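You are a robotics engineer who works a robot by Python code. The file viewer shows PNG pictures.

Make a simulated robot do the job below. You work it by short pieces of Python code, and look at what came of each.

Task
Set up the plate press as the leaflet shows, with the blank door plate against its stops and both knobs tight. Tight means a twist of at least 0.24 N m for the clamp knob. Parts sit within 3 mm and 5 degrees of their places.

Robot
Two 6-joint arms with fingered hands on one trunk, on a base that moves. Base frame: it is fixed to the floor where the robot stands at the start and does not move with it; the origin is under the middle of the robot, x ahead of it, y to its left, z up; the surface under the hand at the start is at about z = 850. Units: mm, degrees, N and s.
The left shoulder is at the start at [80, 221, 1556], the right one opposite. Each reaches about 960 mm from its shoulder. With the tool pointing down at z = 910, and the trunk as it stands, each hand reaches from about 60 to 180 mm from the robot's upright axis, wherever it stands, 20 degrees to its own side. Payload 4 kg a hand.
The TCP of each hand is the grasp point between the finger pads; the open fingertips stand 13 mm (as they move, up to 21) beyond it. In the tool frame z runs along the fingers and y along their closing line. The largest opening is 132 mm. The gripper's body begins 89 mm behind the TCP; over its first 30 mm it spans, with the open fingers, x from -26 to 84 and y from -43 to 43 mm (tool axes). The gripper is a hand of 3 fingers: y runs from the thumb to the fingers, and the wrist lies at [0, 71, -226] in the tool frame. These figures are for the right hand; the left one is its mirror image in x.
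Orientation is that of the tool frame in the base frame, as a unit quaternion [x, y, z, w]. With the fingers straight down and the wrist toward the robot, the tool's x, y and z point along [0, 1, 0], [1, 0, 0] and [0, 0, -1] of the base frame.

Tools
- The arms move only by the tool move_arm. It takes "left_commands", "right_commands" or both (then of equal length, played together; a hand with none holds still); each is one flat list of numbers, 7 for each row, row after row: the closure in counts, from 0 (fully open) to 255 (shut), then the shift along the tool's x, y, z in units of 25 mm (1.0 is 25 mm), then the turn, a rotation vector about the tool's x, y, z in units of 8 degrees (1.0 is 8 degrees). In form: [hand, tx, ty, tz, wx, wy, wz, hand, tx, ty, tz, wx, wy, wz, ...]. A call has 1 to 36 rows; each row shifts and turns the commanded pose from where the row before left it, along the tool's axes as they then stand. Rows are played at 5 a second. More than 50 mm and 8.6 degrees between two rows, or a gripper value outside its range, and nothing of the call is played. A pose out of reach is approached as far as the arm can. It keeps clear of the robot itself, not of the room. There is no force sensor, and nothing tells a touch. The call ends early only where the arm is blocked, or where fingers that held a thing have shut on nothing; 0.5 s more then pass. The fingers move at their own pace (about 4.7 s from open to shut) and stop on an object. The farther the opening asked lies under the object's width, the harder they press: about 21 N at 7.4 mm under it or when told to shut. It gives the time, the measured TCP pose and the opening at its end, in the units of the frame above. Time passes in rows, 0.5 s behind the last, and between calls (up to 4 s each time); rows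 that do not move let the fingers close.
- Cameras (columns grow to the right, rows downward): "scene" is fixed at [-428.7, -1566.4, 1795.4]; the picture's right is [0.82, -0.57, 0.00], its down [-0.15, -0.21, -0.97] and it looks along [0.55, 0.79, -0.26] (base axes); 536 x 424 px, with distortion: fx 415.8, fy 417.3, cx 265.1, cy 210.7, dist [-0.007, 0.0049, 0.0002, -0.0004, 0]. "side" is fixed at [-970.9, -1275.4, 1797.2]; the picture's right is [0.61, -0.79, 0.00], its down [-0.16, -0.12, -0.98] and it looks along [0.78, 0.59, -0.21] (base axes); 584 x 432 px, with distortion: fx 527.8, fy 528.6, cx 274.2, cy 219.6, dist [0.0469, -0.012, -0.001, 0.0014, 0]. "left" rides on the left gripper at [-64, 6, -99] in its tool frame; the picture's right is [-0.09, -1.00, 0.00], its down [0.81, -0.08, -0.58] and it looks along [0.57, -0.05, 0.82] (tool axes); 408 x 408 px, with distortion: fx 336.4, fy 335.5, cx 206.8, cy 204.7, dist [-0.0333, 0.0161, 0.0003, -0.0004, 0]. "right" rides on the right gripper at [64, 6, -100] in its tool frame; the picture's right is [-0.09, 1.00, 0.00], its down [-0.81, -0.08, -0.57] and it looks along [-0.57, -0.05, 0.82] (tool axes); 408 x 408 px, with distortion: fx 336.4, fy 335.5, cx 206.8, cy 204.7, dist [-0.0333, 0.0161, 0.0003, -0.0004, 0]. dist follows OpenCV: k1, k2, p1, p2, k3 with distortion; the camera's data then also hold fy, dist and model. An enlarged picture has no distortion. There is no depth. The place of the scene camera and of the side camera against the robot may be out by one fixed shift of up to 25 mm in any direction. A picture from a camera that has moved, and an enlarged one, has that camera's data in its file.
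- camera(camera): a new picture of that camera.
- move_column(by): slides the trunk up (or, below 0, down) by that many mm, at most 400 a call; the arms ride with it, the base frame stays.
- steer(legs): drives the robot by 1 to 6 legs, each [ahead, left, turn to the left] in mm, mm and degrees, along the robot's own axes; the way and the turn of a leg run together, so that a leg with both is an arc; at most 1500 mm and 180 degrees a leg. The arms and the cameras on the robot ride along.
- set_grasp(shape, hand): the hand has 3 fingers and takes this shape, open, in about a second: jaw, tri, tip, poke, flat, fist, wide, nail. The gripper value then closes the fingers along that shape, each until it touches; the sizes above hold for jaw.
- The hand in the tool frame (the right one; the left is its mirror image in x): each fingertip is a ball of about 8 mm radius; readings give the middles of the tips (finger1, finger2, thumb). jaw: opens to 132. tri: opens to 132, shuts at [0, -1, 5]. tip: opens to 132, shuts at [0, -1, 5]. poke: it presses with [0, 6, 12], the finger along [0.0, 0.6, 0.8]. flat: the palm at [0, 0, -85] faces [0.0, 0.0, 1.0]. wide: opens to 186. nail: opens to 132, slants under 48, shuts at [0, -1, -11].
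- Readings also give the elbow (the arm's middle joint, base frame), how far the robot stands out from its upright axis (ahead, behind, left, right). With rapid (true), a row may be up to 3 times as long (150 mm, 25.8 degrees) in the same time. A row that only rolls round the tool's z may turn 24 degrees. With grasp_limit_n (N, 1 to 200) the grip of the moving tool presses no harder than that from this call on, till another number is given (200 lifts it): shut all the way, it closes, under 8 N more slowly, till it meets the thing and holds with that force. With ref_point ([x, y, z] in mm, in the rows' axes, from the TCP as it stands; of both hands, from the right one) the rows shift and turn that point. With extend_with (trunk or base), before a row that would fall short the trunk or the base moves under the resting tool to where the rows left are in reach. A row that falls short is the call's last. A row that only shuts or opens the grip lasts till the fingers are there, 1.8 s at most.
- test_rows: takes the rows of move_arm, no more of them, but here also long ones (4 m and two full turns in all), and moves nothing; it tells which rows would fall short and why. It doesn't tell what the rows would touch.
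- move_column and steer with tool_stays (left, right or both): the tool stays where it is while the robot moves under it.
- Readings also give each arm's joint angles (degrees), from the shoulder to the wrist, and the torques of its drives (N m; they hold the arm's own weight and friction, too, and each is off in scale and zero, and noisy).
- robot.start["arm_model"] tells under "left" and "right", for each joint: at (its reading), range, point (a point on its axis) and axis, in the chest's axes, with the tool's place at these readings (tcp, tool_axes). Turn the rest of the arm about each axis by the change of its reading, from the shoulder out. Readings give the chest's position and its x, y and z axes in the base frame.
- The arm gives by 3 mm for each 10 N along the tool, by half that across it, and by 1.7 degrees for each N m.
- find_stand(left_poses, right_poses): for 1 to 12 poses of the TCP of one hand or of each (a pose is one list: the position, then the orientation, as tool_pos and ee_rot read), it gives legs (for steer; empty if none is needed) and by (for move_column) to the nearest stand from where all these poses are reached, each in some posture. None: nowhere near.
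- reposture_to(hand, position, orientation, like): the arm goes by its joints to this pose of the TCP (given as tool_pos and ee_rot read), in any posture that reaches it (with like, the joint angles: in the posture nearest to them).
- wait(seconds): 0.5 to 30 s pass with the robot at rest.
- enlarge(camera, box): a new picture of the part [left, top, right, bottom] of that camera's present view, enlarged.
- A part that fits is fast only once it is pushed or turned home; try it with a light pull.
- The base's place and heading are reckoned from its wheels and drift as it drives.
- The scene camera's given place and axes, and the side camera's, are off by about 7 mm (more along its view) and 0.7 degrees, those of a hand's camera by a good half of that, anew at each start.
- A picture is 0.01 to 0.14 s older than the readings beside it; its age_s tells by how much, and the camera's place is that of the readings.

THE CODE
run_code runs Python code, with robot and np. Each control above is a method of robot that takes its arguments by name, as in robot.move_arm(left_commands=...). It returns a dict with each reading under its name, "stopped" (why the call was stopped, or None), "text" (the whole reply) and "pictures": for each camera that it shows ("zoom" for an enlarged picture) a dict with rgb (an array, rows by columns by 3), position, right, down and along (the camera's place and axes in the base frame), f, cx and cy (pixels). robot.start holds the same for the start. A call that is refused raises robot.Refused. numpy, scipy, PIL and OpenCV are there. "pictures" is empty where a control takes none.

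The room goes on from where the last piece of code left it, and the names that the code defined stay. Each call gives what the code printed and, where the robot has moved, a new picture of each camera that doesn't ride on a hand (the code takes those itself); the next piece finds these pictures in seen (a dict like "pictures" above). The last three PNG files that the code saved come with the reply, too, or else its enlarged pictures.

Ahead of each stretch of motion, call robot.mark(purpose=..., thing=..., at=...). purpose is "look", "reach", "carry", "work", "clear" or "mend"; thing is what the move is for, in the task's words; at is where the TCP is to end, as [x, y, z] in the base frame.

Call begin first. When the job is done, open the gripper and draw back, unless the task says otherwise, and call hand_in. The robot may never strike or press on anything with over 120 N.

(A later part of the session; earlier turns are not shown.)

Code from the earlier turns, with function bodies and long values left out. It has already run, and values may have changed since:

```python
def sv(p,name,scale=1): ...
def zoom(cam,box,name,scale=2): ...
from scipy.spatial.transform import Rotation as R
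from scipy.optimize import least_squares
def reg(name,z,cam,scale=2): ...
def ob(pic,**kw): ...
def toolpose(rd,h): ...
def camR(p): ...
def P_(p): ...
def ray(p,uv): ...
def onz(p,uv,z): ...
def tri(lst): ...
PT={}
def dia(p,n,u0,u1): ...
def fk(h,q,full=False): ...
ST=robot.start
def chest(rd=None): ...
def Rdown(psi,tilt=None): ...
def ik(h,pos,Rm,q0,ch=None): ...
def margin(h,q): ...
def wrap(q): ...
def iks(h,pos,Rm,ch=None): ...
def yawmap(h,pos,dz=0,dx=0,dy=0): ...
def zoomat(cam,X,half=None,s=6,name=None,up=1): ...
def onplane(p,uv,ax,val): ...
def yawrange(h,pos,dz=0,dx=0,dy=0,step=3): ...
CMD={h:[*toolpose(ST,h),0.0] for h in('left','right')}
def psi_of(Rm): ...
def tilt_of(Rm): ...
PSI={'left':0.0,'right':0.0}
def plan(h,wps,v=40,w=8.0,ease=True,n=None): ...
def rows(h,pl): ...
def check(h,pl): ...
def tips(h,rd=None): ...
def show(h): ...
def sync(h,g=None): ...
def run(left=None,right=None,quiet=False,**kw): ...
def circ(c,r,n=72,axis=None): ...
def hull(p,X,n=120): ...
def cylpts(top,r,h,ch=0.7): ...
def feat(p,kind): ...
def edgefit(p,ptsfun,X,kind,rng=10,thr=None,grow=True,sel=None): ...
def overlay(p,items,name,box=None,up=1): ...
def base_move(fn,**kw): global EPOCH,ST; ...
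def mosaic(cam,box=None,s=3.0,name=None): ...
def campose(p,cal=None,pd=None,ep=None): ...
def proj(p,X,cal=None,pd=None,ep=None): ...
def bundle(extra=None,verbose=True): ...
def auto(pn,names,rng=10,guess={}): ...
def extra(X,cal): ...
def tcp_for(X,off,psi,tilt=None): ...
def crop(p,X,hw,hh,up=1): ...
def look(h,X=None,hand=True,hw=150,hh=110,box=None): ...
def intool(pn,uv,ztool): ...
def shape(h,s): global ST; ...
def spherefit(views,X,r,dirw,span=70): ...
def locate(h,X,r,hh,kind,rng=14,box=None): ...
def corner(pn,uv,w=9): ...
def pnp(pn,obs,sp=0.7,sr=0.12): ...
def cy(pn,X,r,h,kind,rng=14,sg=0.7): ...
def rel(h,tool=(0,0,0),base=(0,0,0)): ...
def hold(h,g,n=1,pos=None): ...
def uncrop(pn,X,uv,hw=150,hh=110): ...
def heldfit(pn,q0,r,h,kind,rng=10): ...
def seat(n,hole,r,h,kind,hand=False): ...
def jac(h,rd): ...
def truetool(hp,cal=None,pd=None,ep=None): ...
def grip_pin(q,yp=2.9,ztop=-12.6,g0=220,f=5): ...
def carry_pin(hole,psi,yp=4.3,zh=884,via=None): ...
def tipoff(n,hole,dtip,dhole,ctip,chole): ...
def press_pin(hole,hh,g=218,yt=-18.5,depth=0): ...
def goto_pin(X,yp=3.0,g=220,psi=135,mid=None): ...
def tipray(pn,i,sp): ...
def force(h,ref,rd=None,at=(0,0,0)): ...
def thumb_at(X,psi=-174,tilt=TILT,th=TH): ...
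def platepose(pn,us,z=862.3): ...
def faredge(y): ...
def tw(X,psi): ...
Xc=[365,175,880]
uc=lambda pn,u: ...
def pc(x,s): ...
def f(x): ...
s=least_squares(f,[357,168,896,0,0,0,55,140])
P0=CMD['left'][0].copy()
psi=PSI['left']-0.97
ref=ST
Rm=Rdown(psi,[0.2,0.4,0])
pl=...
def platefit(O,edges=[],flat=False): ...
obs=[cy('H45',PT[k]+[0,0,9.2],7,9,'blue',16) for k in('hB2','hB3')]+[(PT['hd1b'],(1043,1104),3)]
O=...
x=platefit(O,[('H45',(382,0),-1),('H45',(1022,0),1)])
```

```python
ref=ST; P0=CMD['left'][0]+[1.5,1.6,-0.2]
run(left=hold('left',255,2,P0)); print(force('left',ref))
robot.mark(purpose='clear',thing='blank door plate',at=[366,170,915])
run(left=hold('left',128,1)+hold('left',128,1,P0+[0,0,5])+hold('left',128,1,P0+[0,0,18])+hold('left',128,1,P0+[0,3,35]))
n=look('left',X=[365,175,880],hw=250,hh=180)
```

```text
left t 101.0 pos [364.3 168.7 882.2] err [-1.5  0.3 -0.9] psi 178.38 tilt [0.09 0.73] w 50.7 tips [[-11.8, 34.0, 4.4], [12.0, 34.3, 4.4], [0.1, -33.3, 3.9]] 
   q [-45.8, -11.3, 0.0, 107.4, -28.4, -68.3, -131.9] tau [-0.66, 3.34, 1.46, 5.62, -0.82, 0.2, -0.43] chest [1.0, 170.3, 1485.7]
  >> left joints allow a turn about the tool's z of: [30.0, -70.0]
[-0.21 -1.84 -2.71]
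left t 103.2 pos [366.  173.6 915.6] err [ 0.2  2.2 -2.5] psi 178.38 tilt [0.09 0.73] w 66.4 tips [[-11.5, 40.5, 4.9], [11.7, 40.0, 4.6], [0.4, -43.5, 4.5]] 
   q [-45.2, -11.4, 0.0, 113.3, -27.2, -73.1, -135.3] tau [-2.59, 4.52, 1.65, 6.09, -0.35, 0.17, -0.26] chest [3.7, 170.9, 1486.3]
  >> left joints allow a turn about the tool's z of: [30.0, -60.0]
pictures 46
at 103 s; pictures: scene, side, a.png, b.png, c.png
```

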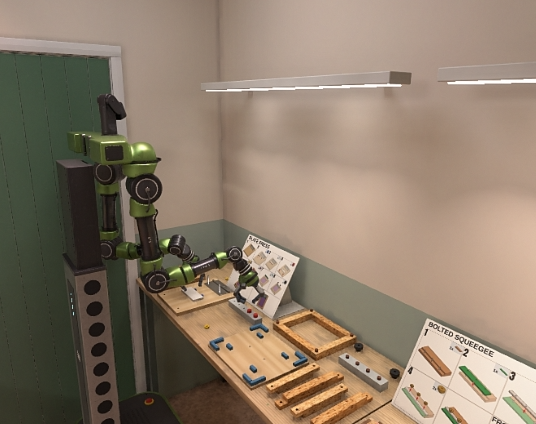

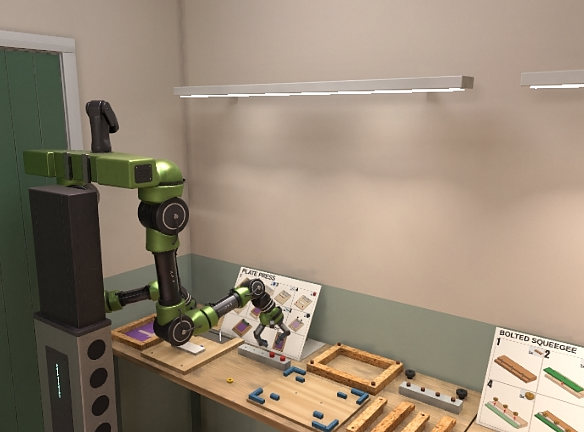

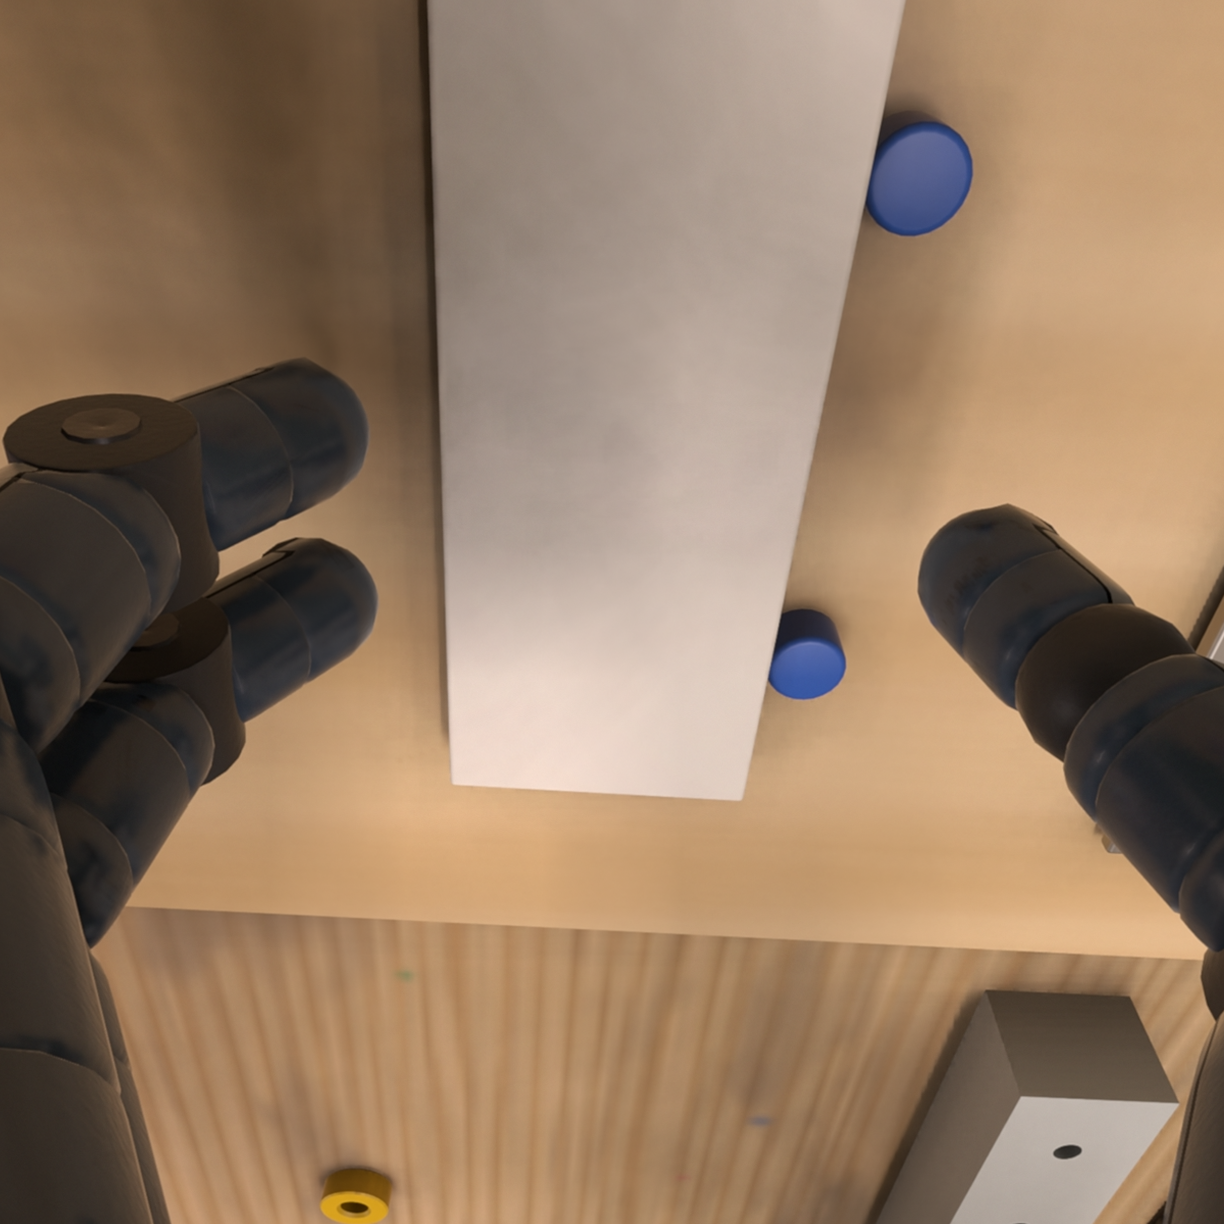

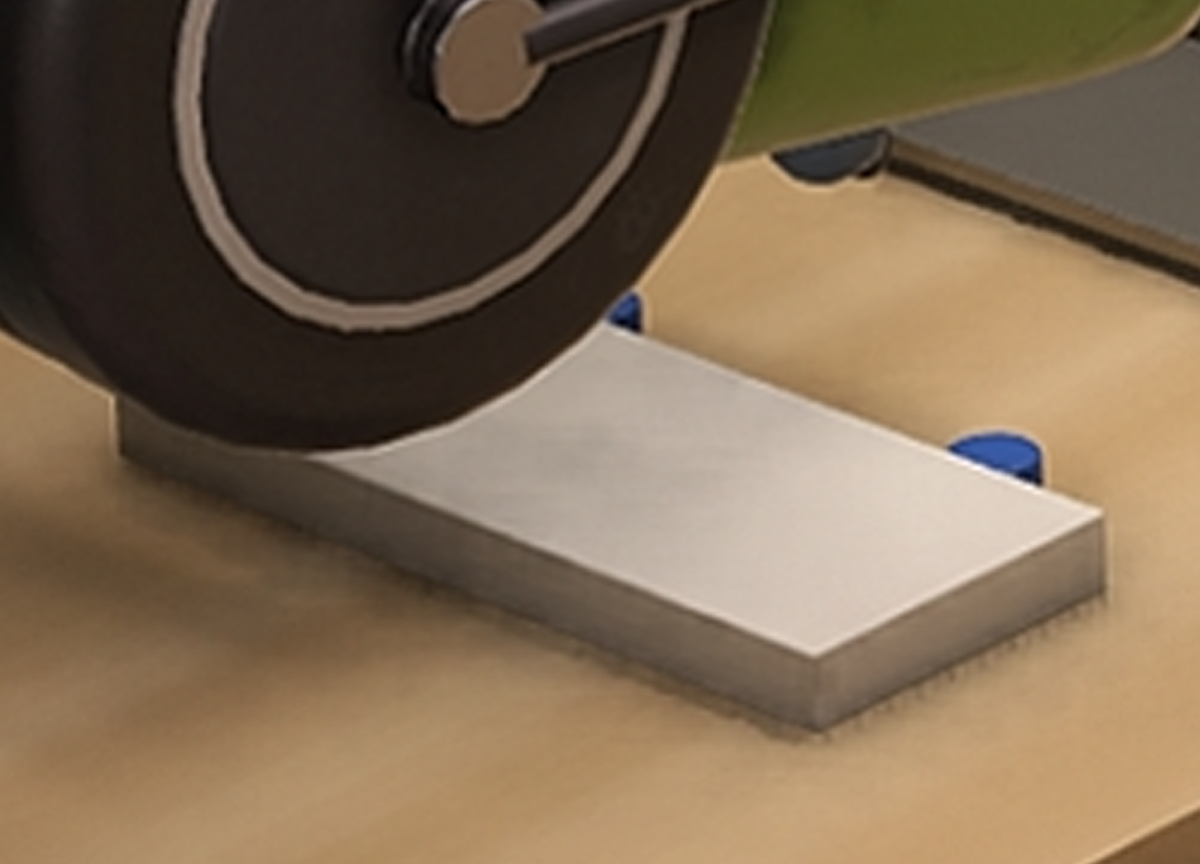

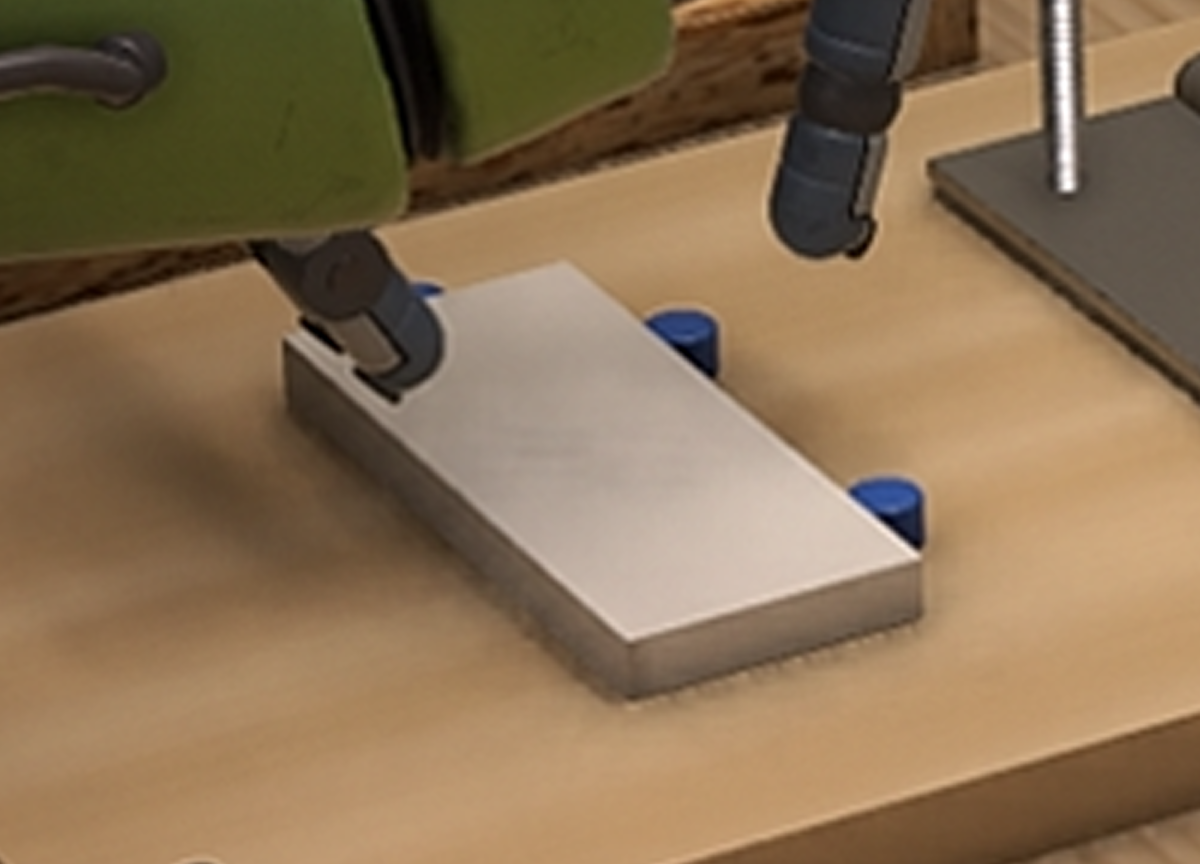

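```python
obs=[cy('H46',PT[k]+[0,0,9.2],7,9,'blue',16) for k in('hB2','hB3')]+[(PT['hd1b'],(986,990),3),(PT['hd1'],(1021,1096),2),(PT['hd2'],(1178,1103),2)]
t,Rt=pnp('H46',obs,sp=1.2)
O=[('H46',(452,784),(-1,-1,0),1.2),('H46',(742,800),(1,-1,0),1.2),('D46',uc('D46',(816,657)),(-1,-1,0),.7),('D46',uc('D46',(1104,512)),(1,-1,0),.7),('C46',uc('C46',(283,335)),(-1,1,0),.7),
   ('C46',uc('C46',(630,641)),(-1,-1,0),.7),('C46',uc('C46',(920,557)),(1,-1,0),.7),('C46',uc('C46',(562,260)),(1,1,0),.7)]
x=platefit(O,[('H46',(428,0),-1),('H46',(905,0),1)],flat=True); PLATE=x.copy()
```

```text
pnp H46 pd [-0.63 -0.29  0.43 -0.06  0.1  -0.1 ] res [-0.16  0.12 -0.04 -0.24 -2.57  2.86  1.87 -2.19  1.99  1.58] 
  true tool [364.45 174.   915.04] minus reading [-1.55  0.4  -0.56] psi 178.53 [0.1  0.68]
[362.56 172.04 880.03   0.01  -0.    -0.39  54.22 140.06] [ 0.    0.3  -0.51  0.53 -0.34 -1.14 -0.11  0.36 -0.88 -0.41 -0.61 -1.35  1.57 -0.72  1.68 -0.03  0.29 -1.41 -1.18  0.31 -0.1   0.2  -0.28]
gaps [np.float64(0.42), np.float64(0.39)] -0.34
at 103 s; pictures: none, as the robot has not moved
```

```python
THING='first red rest pin'
T=tcp_for(PT['R1'],[0,3,0],135)+[0.3,0.8,0]; T[2]=883
robot.mark(purpose='reach',thing=THING,at=[float(T[0]),float(T[1]),878])
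shape('left','nail')
plL=plan('left',[([385,215,965],-178,20,[0,0,0]),([520,350,975],-170,120),([640,415,950],-165,201)],v=35)
plR=plan('right',[(T+[0,0,18],135,200,[0,0,0]),(T,)],v=8)
run(left=plL,right=plR); print(ST['left_elbow'])
n=look('right',X=PT['R1'])
pn=f'H{n}'
obs=[cy(pn,PT['R1'],10,14,'red',18),cy(pn,PT['R2'],10,14,'red',22)]
t,Rt=pnp(pn,obs,sp=1); q=(PT['R1']-t)@Rt; print(q)
```

```text
['time: 104.1', 'left_tool_pos: [366.0, 173.3, 915.8]', 'left_ee_rot: [-0.697, 0.717, 0.005, -0.004]', 'left_gripper_width: 132.1', 'left_shape: nail', 'left_fingertips: [[-12.2, 73.1, 5.7], [11.9, 72.7, 5.7], [-0.4, -74.3, 4.7]]', 'left_joint angles: [-45.2, -11.3, 0.0, 113.3, -27.2, -73.2, -135.3]', 'left_joint torques: [-3.0, 3.51, 1.2, 5.19, -0.42, 0.24, -0.34]', 'left_elbow: [55.2, 416.4, 1110.3]', 'trunk travel left (down, up): [-738.0, 102.0]', 'robot x, y, heading: [2.6, 170.5, -0.1]', 'stands out: [551.0, 290.0, 322.0, 389.0]', 'chest position: [3.7, 170.8, 1486.3]', 'chest axes: [[1.0, 0.0016, -0.0014], [-0.0016, 1.0, 0.0004], [0.0014, -0.0004, 1.0]]']
left t 107.8 pos [640.9 416.8 948.4] err [ 0.9  1.8 -1.6] psi -165.30 tilt [0.21 0.27] w 27.8 tips [[-11.6, 22.0, -11.2], [12.0, 22.2, -11.3], [0.8, -22.2, -13.5]] 
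   q [0.6, 17.6, 0.0, 84.8, -10.2, -63.6, -164.7] tau [-2.56, 12.37, 1.82, 5.66, -0.19, 0.29, -0.23] chest [3.1, 171.5, 1486.3]
right t 107.8 pos [ 491.5 -152.9  884.3] err [-1.23 -0.05  1.3 ] psi 134.92 tilt [0.11 0.04] w 26.0 tips [[12.4, 22.1, -10.4], [-12.2, 21.4, -11.1], [-0.1, -22.7, -11.4]] 
   q [8.6, -2.9, 0.0, 99.4, -24.8, -64.6, -139.2] tau [-0.05, 9.78, -0.42, 7.29, -0.42, 0.19, -0.07] chest [3.1, 171.5, 1486.3]
  >> left joints allow a turn about the tool's z of: [0.0, -110.0]
  >> right joints allow a turn about the tool's z of: [80.0, -20.0]
[227.4, 391.0, 1139.4]
pictures 47
pnp H47 pd [-0.63 -0.33 -2.3   0.02 -0.01 -0.03] res [ 0.16 -0.03 -0.16  0.01] 
  true tool [ 491.45 -153.39  883.89] minus reading [-0.05 -0.49 -0.41] psi 134.98 [ 0.18 -0.12]
[ -0.55   2.13 -10.45]
at 108 s; pictures: scene, side, a.png, b.png, c.png
```

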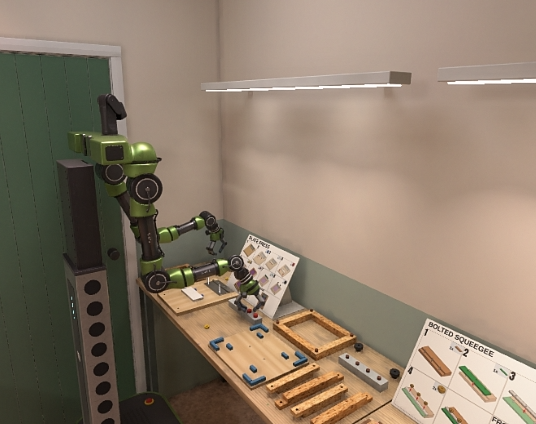

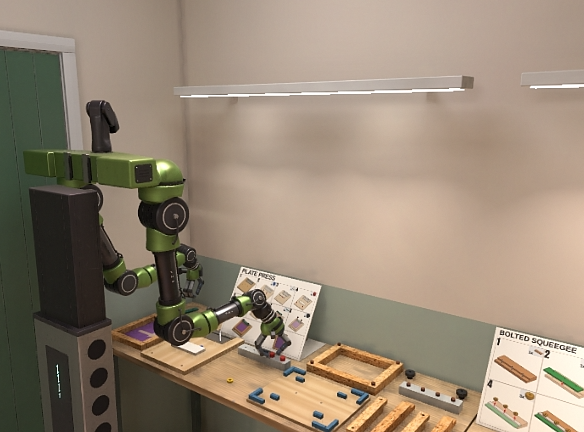

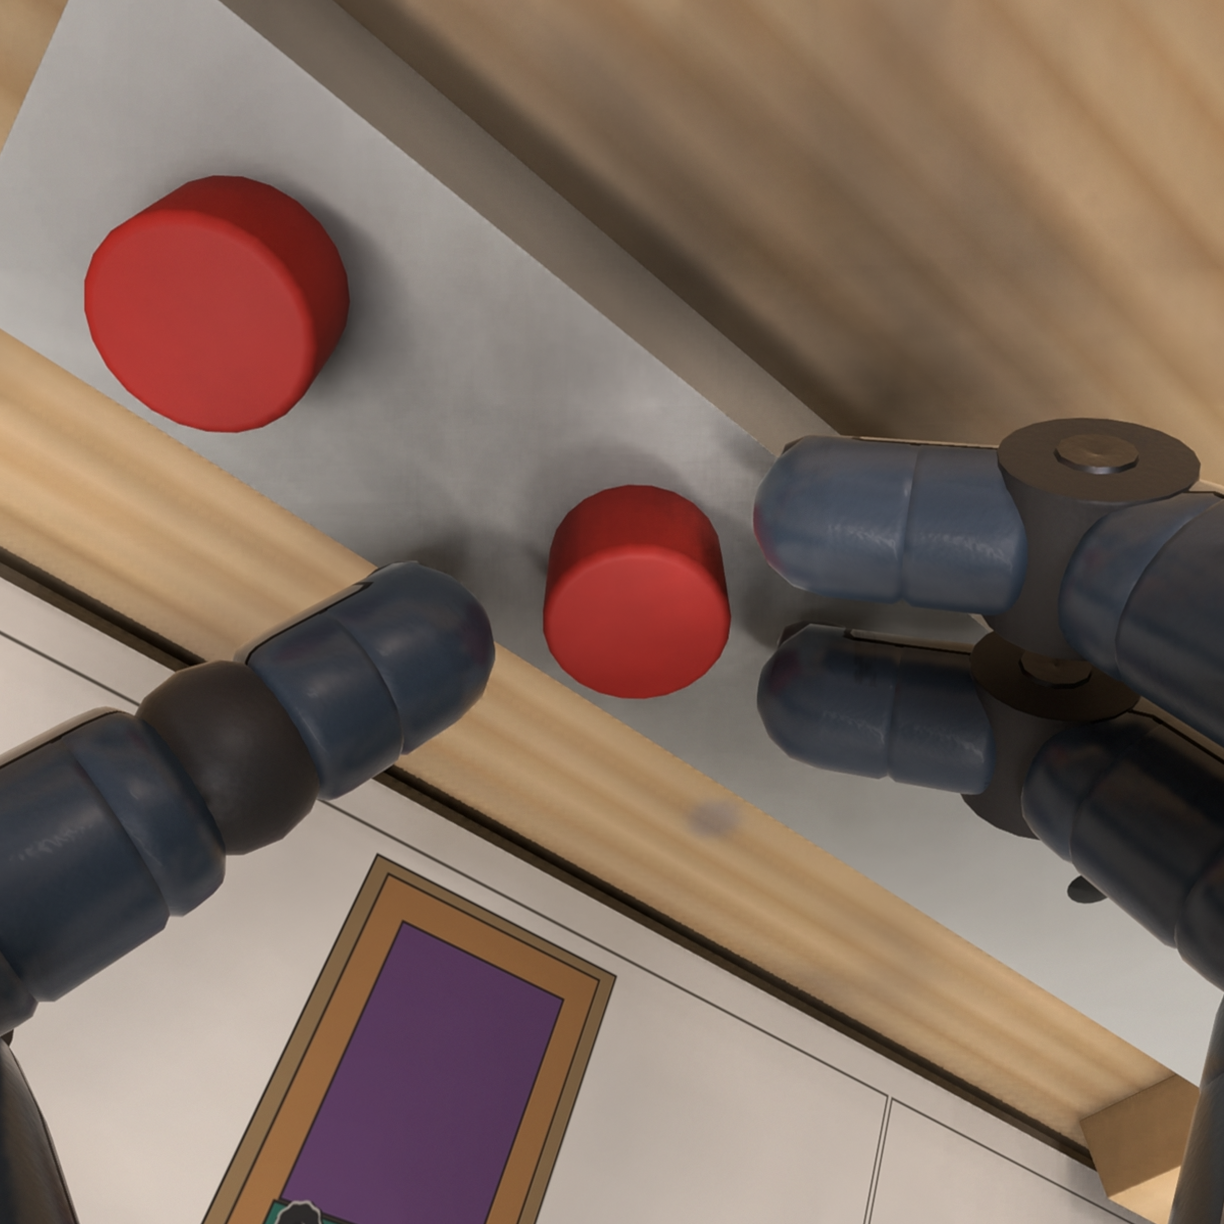

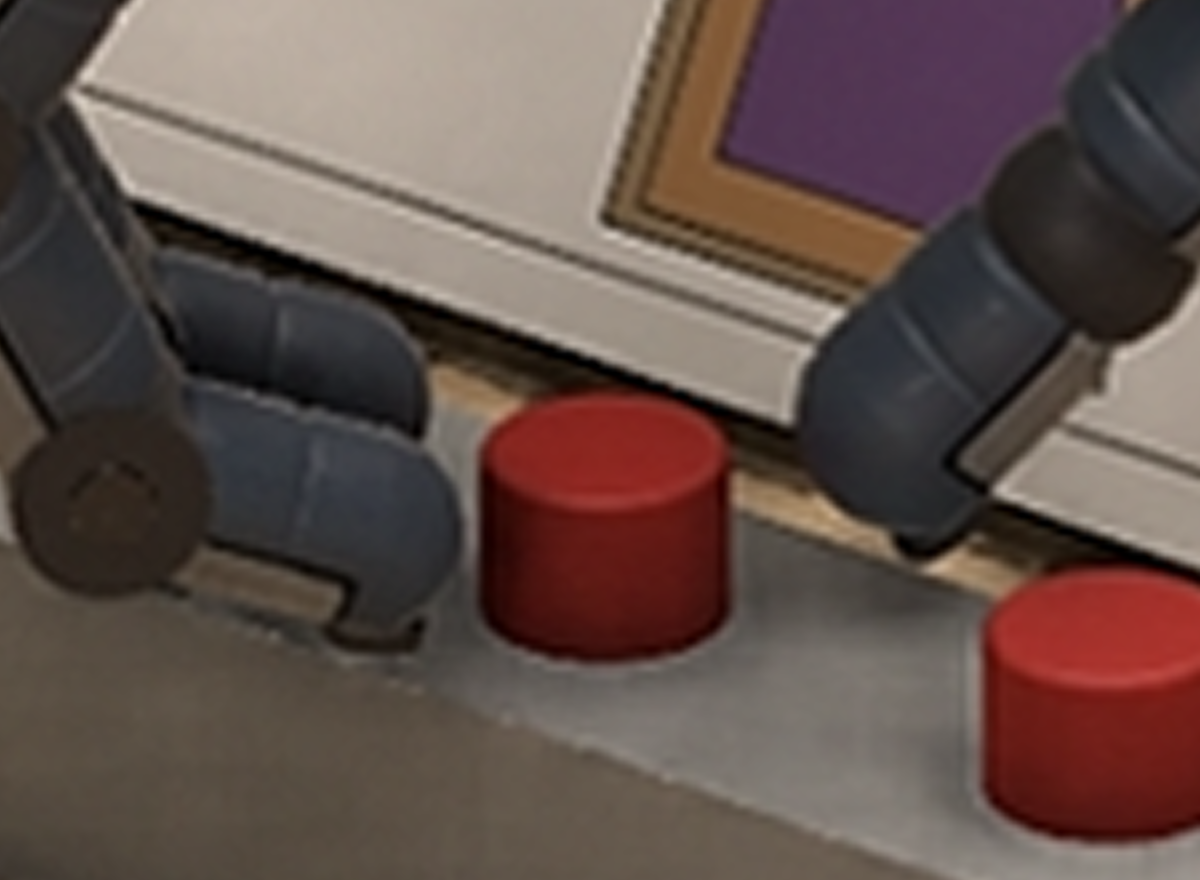

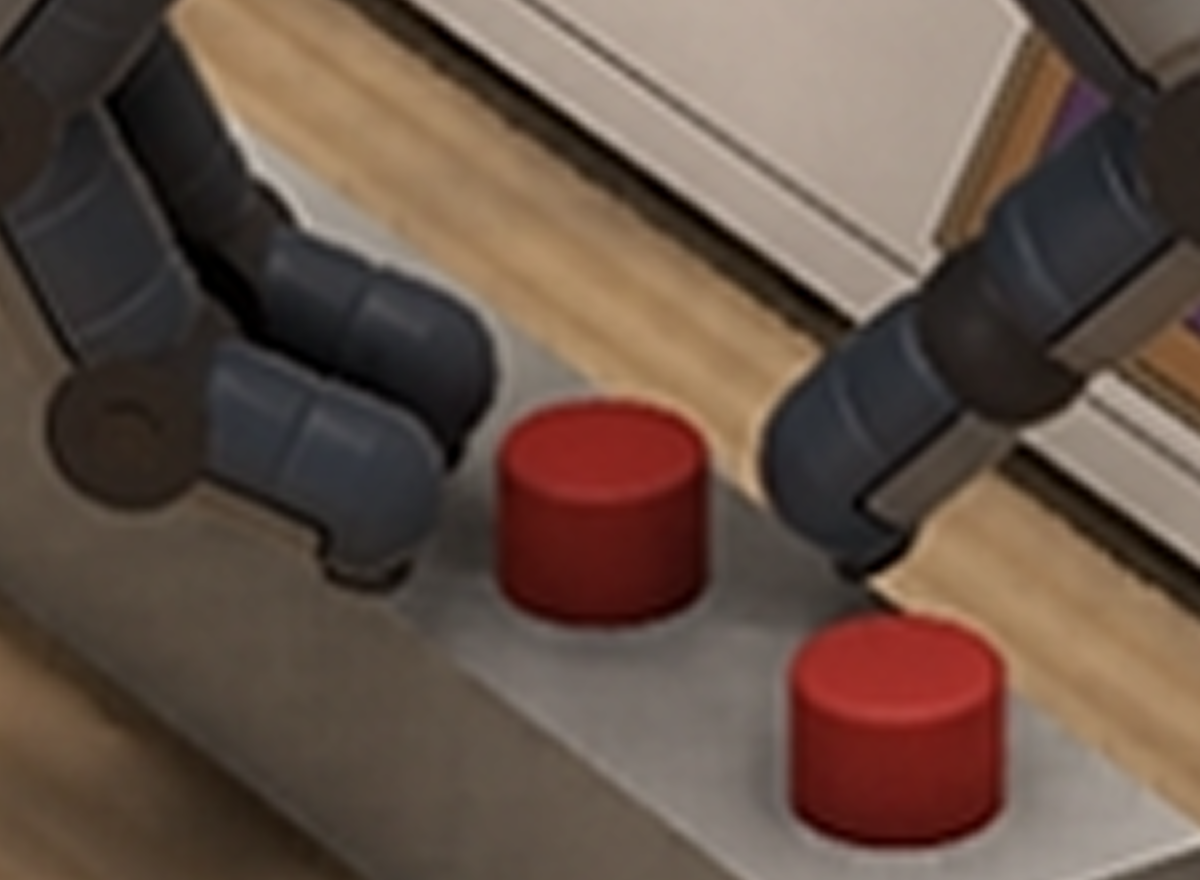

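```python
grip_pin(q,yp=2.8,ztop=-15.0,g0=200,f=12)
tp=np.array(ST['right_fingertips'])
assert abs(tp[0,1]-tp[1,1])<4 and ST['right_gripper_width']>9
T=tcp_for(PT['hR1'],[0,3.3,0],185); T[2]=887; P0=CMD['right'][0].copy()
robot.mark(purpose='carry',thing=THING,at=[float(T[0]),float(T[1]),867])
pl=hold('right',255,1,P0+[0,0,4])+plan('right',[(P0+[0,0,24],135),([420,-40,925],150),([290,190,920],180),(T+[2,-6,22],185),(T,)],v=32)
run(right=pl+pl[-1:]); print(ST['right_elbow'],ST['left_elbow'])
n=look('right',X=PT['hR1']+[0,0,12],box=[130,130,290,290])
```

```text
step [-0.55 -0.67  4.55]
right t 110.1 pos [ 492.8 -153.   878.2] err [-0.79 -0.06 -0.25] psi 134.92 tilt [0.21 0.09] w 11.3 tips [[12.1, 13.9, -9.7], [-11.9, 13.8, -10.7], [-0.2, -13.9, -12.8]] 
   q [8.6, -2.6, 0.0, 98.4, -25.0, -64.0, -138.8] tau [0.37, 10.77, -0.63, 7.84, -0.57, 0.52, -0.06] chest [2.7, 171.7, 1486.3]
  >> right joints allow a turn about the tool's z of: [90.0, -20.0]
[-1.24  0.93 -0.5 ]
right t 114.7 pos [254.4 257.  887.2] err [-0.8  -0.82  0.2 ] psi -175.06 tilt [ 0.08 -0.08] w 11.3 tips [[12.1, 13.9, -9.7], [-11.9, 13.8, -10.7], [-0.5, -14.5, -12.3]] 
   q [-71.2, -10.0, 0.0, 106.9, -36.7, -80.6, -112.9] tau [-0.45, 6.96, -0.5, 6.98, -0.68, 0.09, -0.05] chest [3.2, 172.8, 1484.5]
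  >> right joints allow a turn about the tool's z of: [40.0, -50.0]
[70.3, -77.4, 1112.3] [231.5, 392.3, 1141.8]
pictures 48
at 115 s; pictures: scene, side, a.png, b.png, c.png
```

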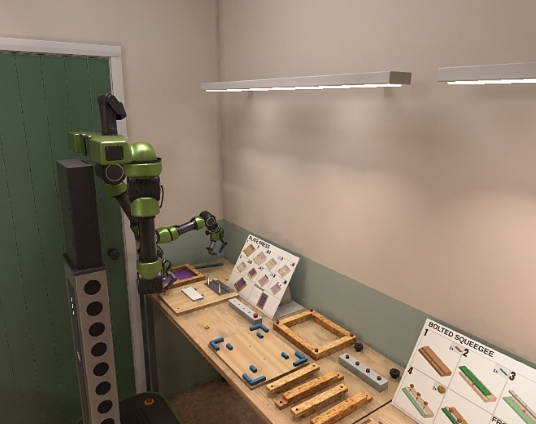

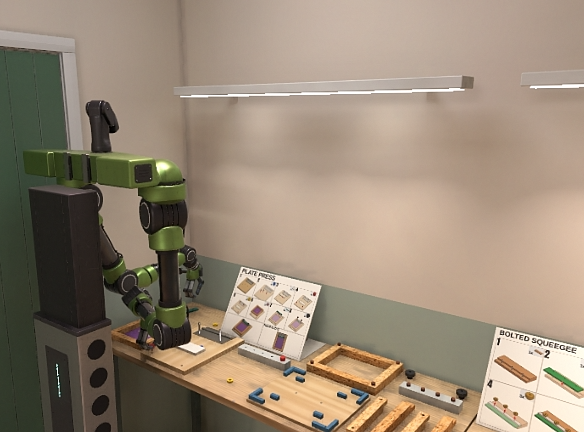

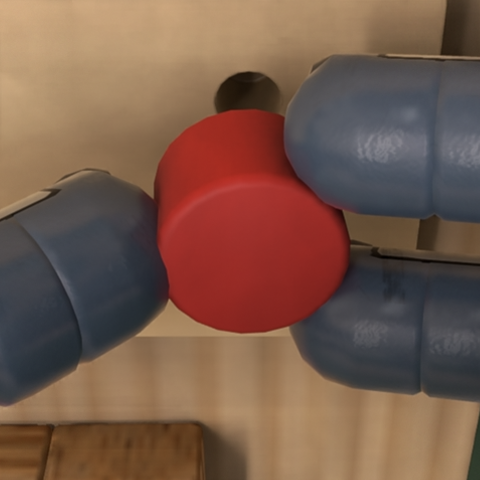

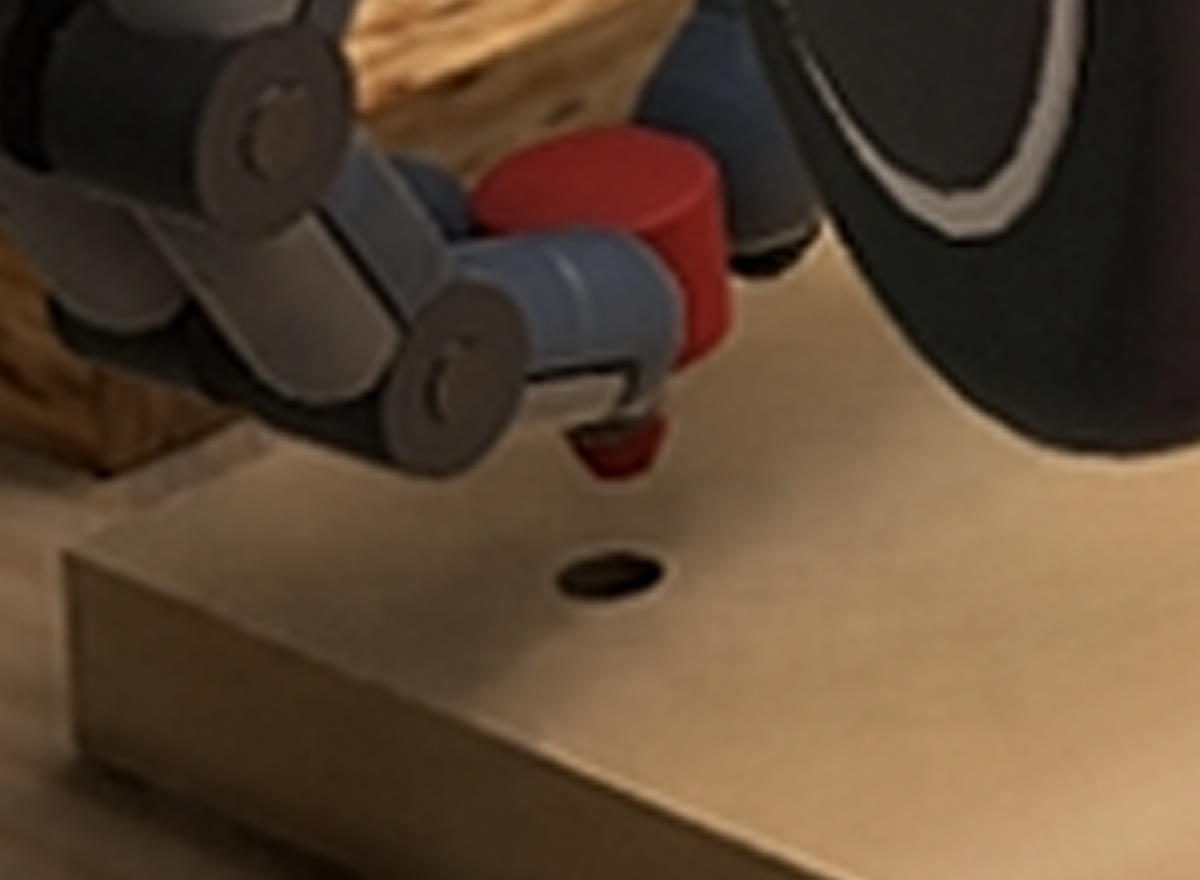

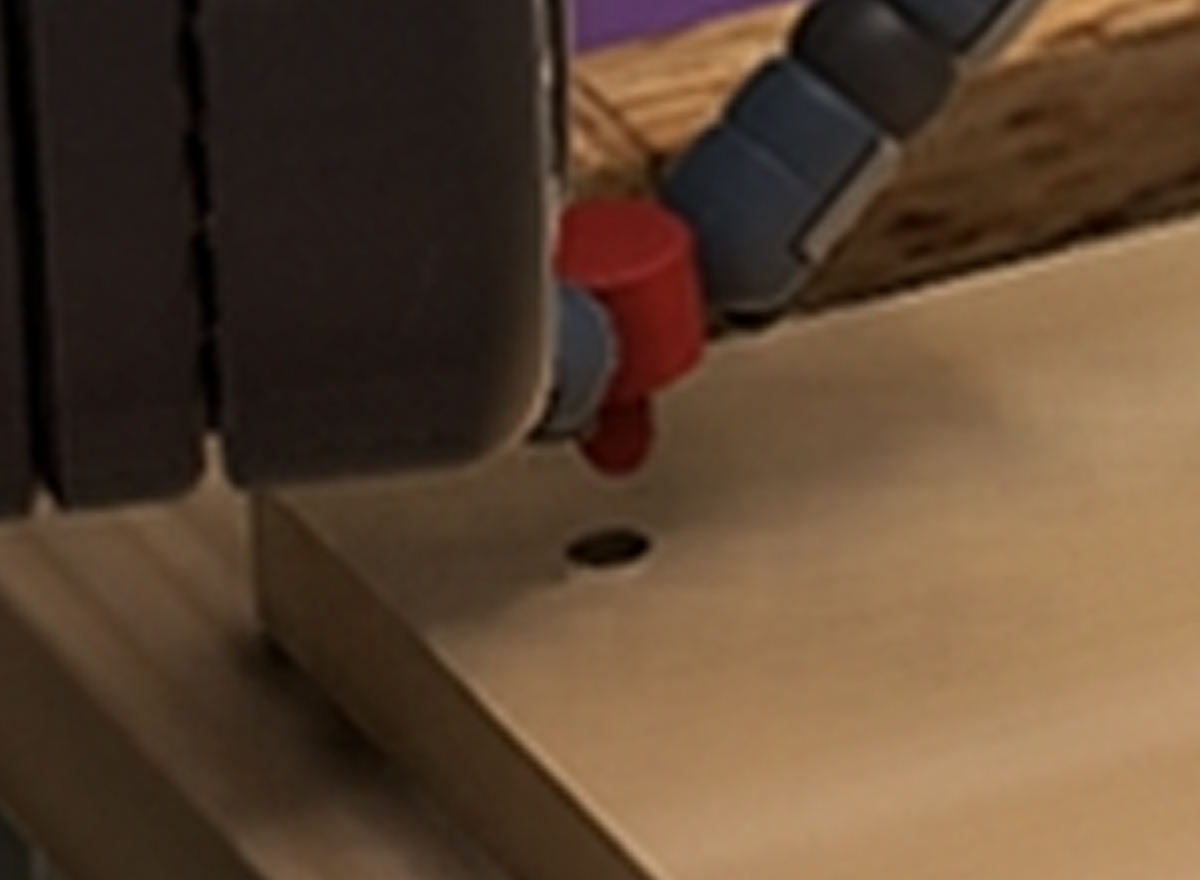

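```python
d=tipoff(48,PT['hR1'],(620,468),(611,576),(616,466),(608,548))
t,Rt=truetool('H48'); print(intool('H48',(255,255),-15.3),intool('H48',(247,99),-15.3+26-d[2]))
dx,dy=np.clip(-d[0],-0.9,0.9),np.clip(-d[1],-1,1)
ref=ST; D=-d[2]+12
run(right=sum([hold('right',255,1,rel('right',(dx,dy,z))) for z in(2.5,6,9,12,15,18,D-1,D+1.5,D+4,D+4)],[])); F=force('right',ref); print(F)
n=look('right',X=PT['hR1']+[0,0,12],box=[130,130,290,290]); seat(n,PT['hR1'],10,14,'red')
```

```text
tip - hole, tool axes [ 0.41 -1.23 -9.09]
[  1.12   3.1  -15.3 ] [ 0.22  2.54 19.79]
right t 116.8 pos [254.1 257.2 864.5] err [-0.07 -0.94  2.59] psi -175.06 tilt [ 0.01 -0.16] w 12.3 tips [[12.3, 14.4, -11.3], [-11.9, 13.8, -10.7], [-0.2, -15.1, -11.9]] 
   q [-71.4, -9.8, 0.0, 103.1, -37.2, -77.7, -110.5] tau [-0.6, 5.84, -0.56, 4.89, 0.53, 0.75, 0.34] chest [1.7, 171.1, 1485.6]
  >> right joints allow a turn about the tool's z of: [40.0, -50.0]
[ 0.93 -4.35  8.87]
pictures 49
D49 sideways -0.43  up 0.26  dr -0.64 inl 64
C49 sideways -0.24  up 0.13  dr -0.69 inl 73
at 117 s; pictures: scene, side, a.png, b.png, c.png
```

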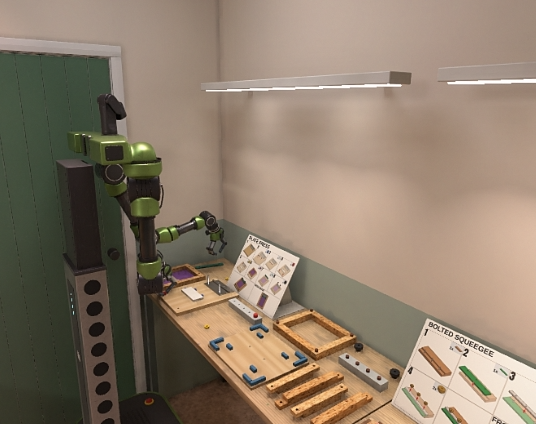

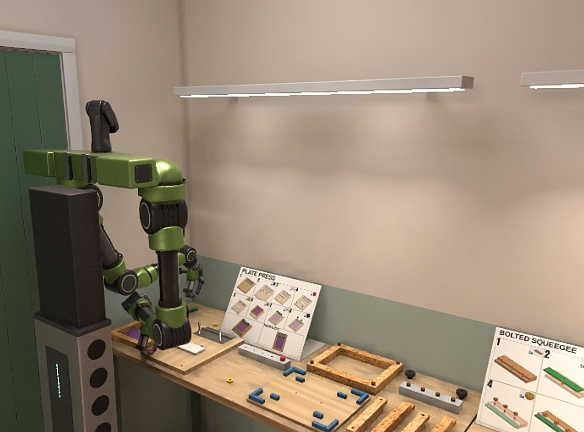

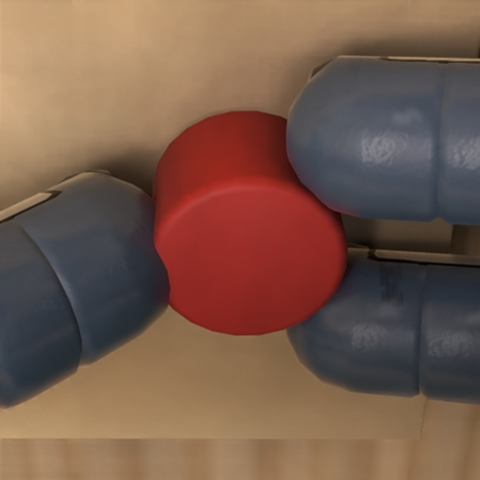

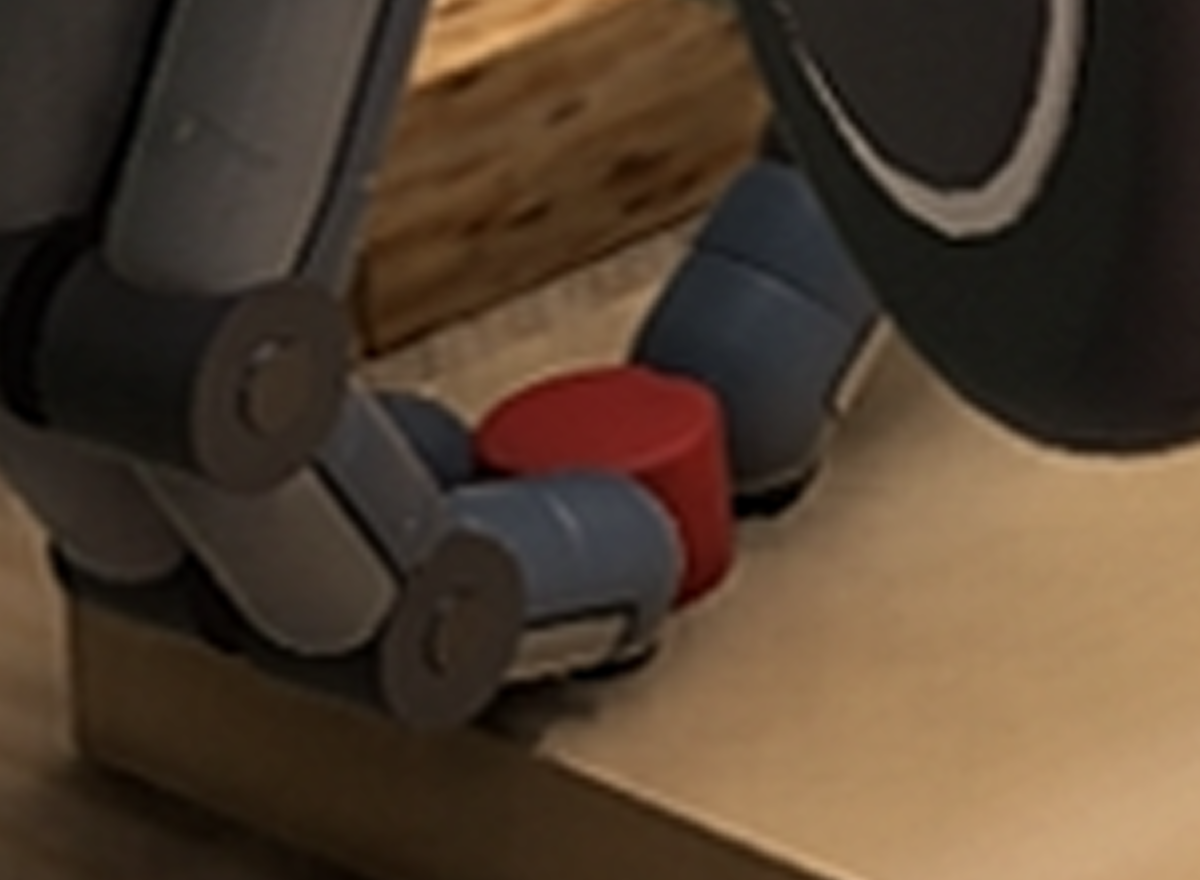

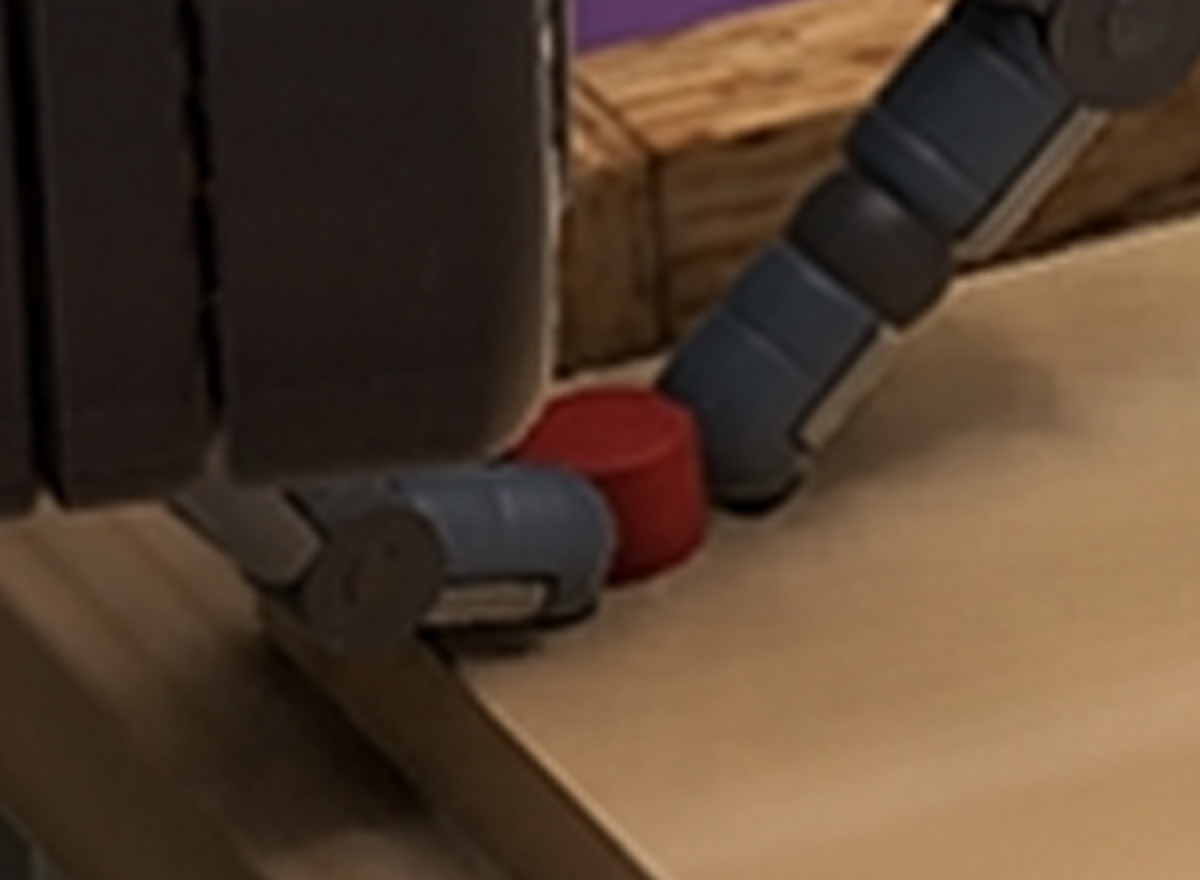

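```python
robot.mark(purpose='work',thing=THING,at=[float(x) for x in rel('right',(0,0,-3.8))])
run(right=hold('right',255,2,rel('right',(0,0,-3.8)))); print(force('right',ref))
n=look('right',X=PT['hR1']+[0,0,12],hand=False); seat(n,PT['hR1'],10,14,'red')
```

```text
right t 117.3 pos [254.2 257.2 864.6] err [ 0.03 -0.94 -1.11] psi -174.89 tilt [ 0.08 -0.08] w 12.2 tips [[12.3, 14.4, -11.3], [-11.9, 13.8, -10.7], [-0.2, -15.1, -11.9]] 
   q [-71.3, -9.8, 0.0, 103.2, -37.1, -77.7, -110.7] tau [-0.34, 7.15, -0.48, 7.12, -0.14, 0.55, 0.19] chest [2.8, 171.2, 1484.4]
  >> right joints allow a turn about the tool's z of: [40.0, -50.0]
[ 0.69 -2.57  1.76]
pictures 50
D50 sideways -0.29  up 0.23  dr -0.60 inl 66
C50 sideways -0.15  up 0.07  dr -0.61 inl 64
at 117 s; pictures: scene, side, b.png, c.png
```

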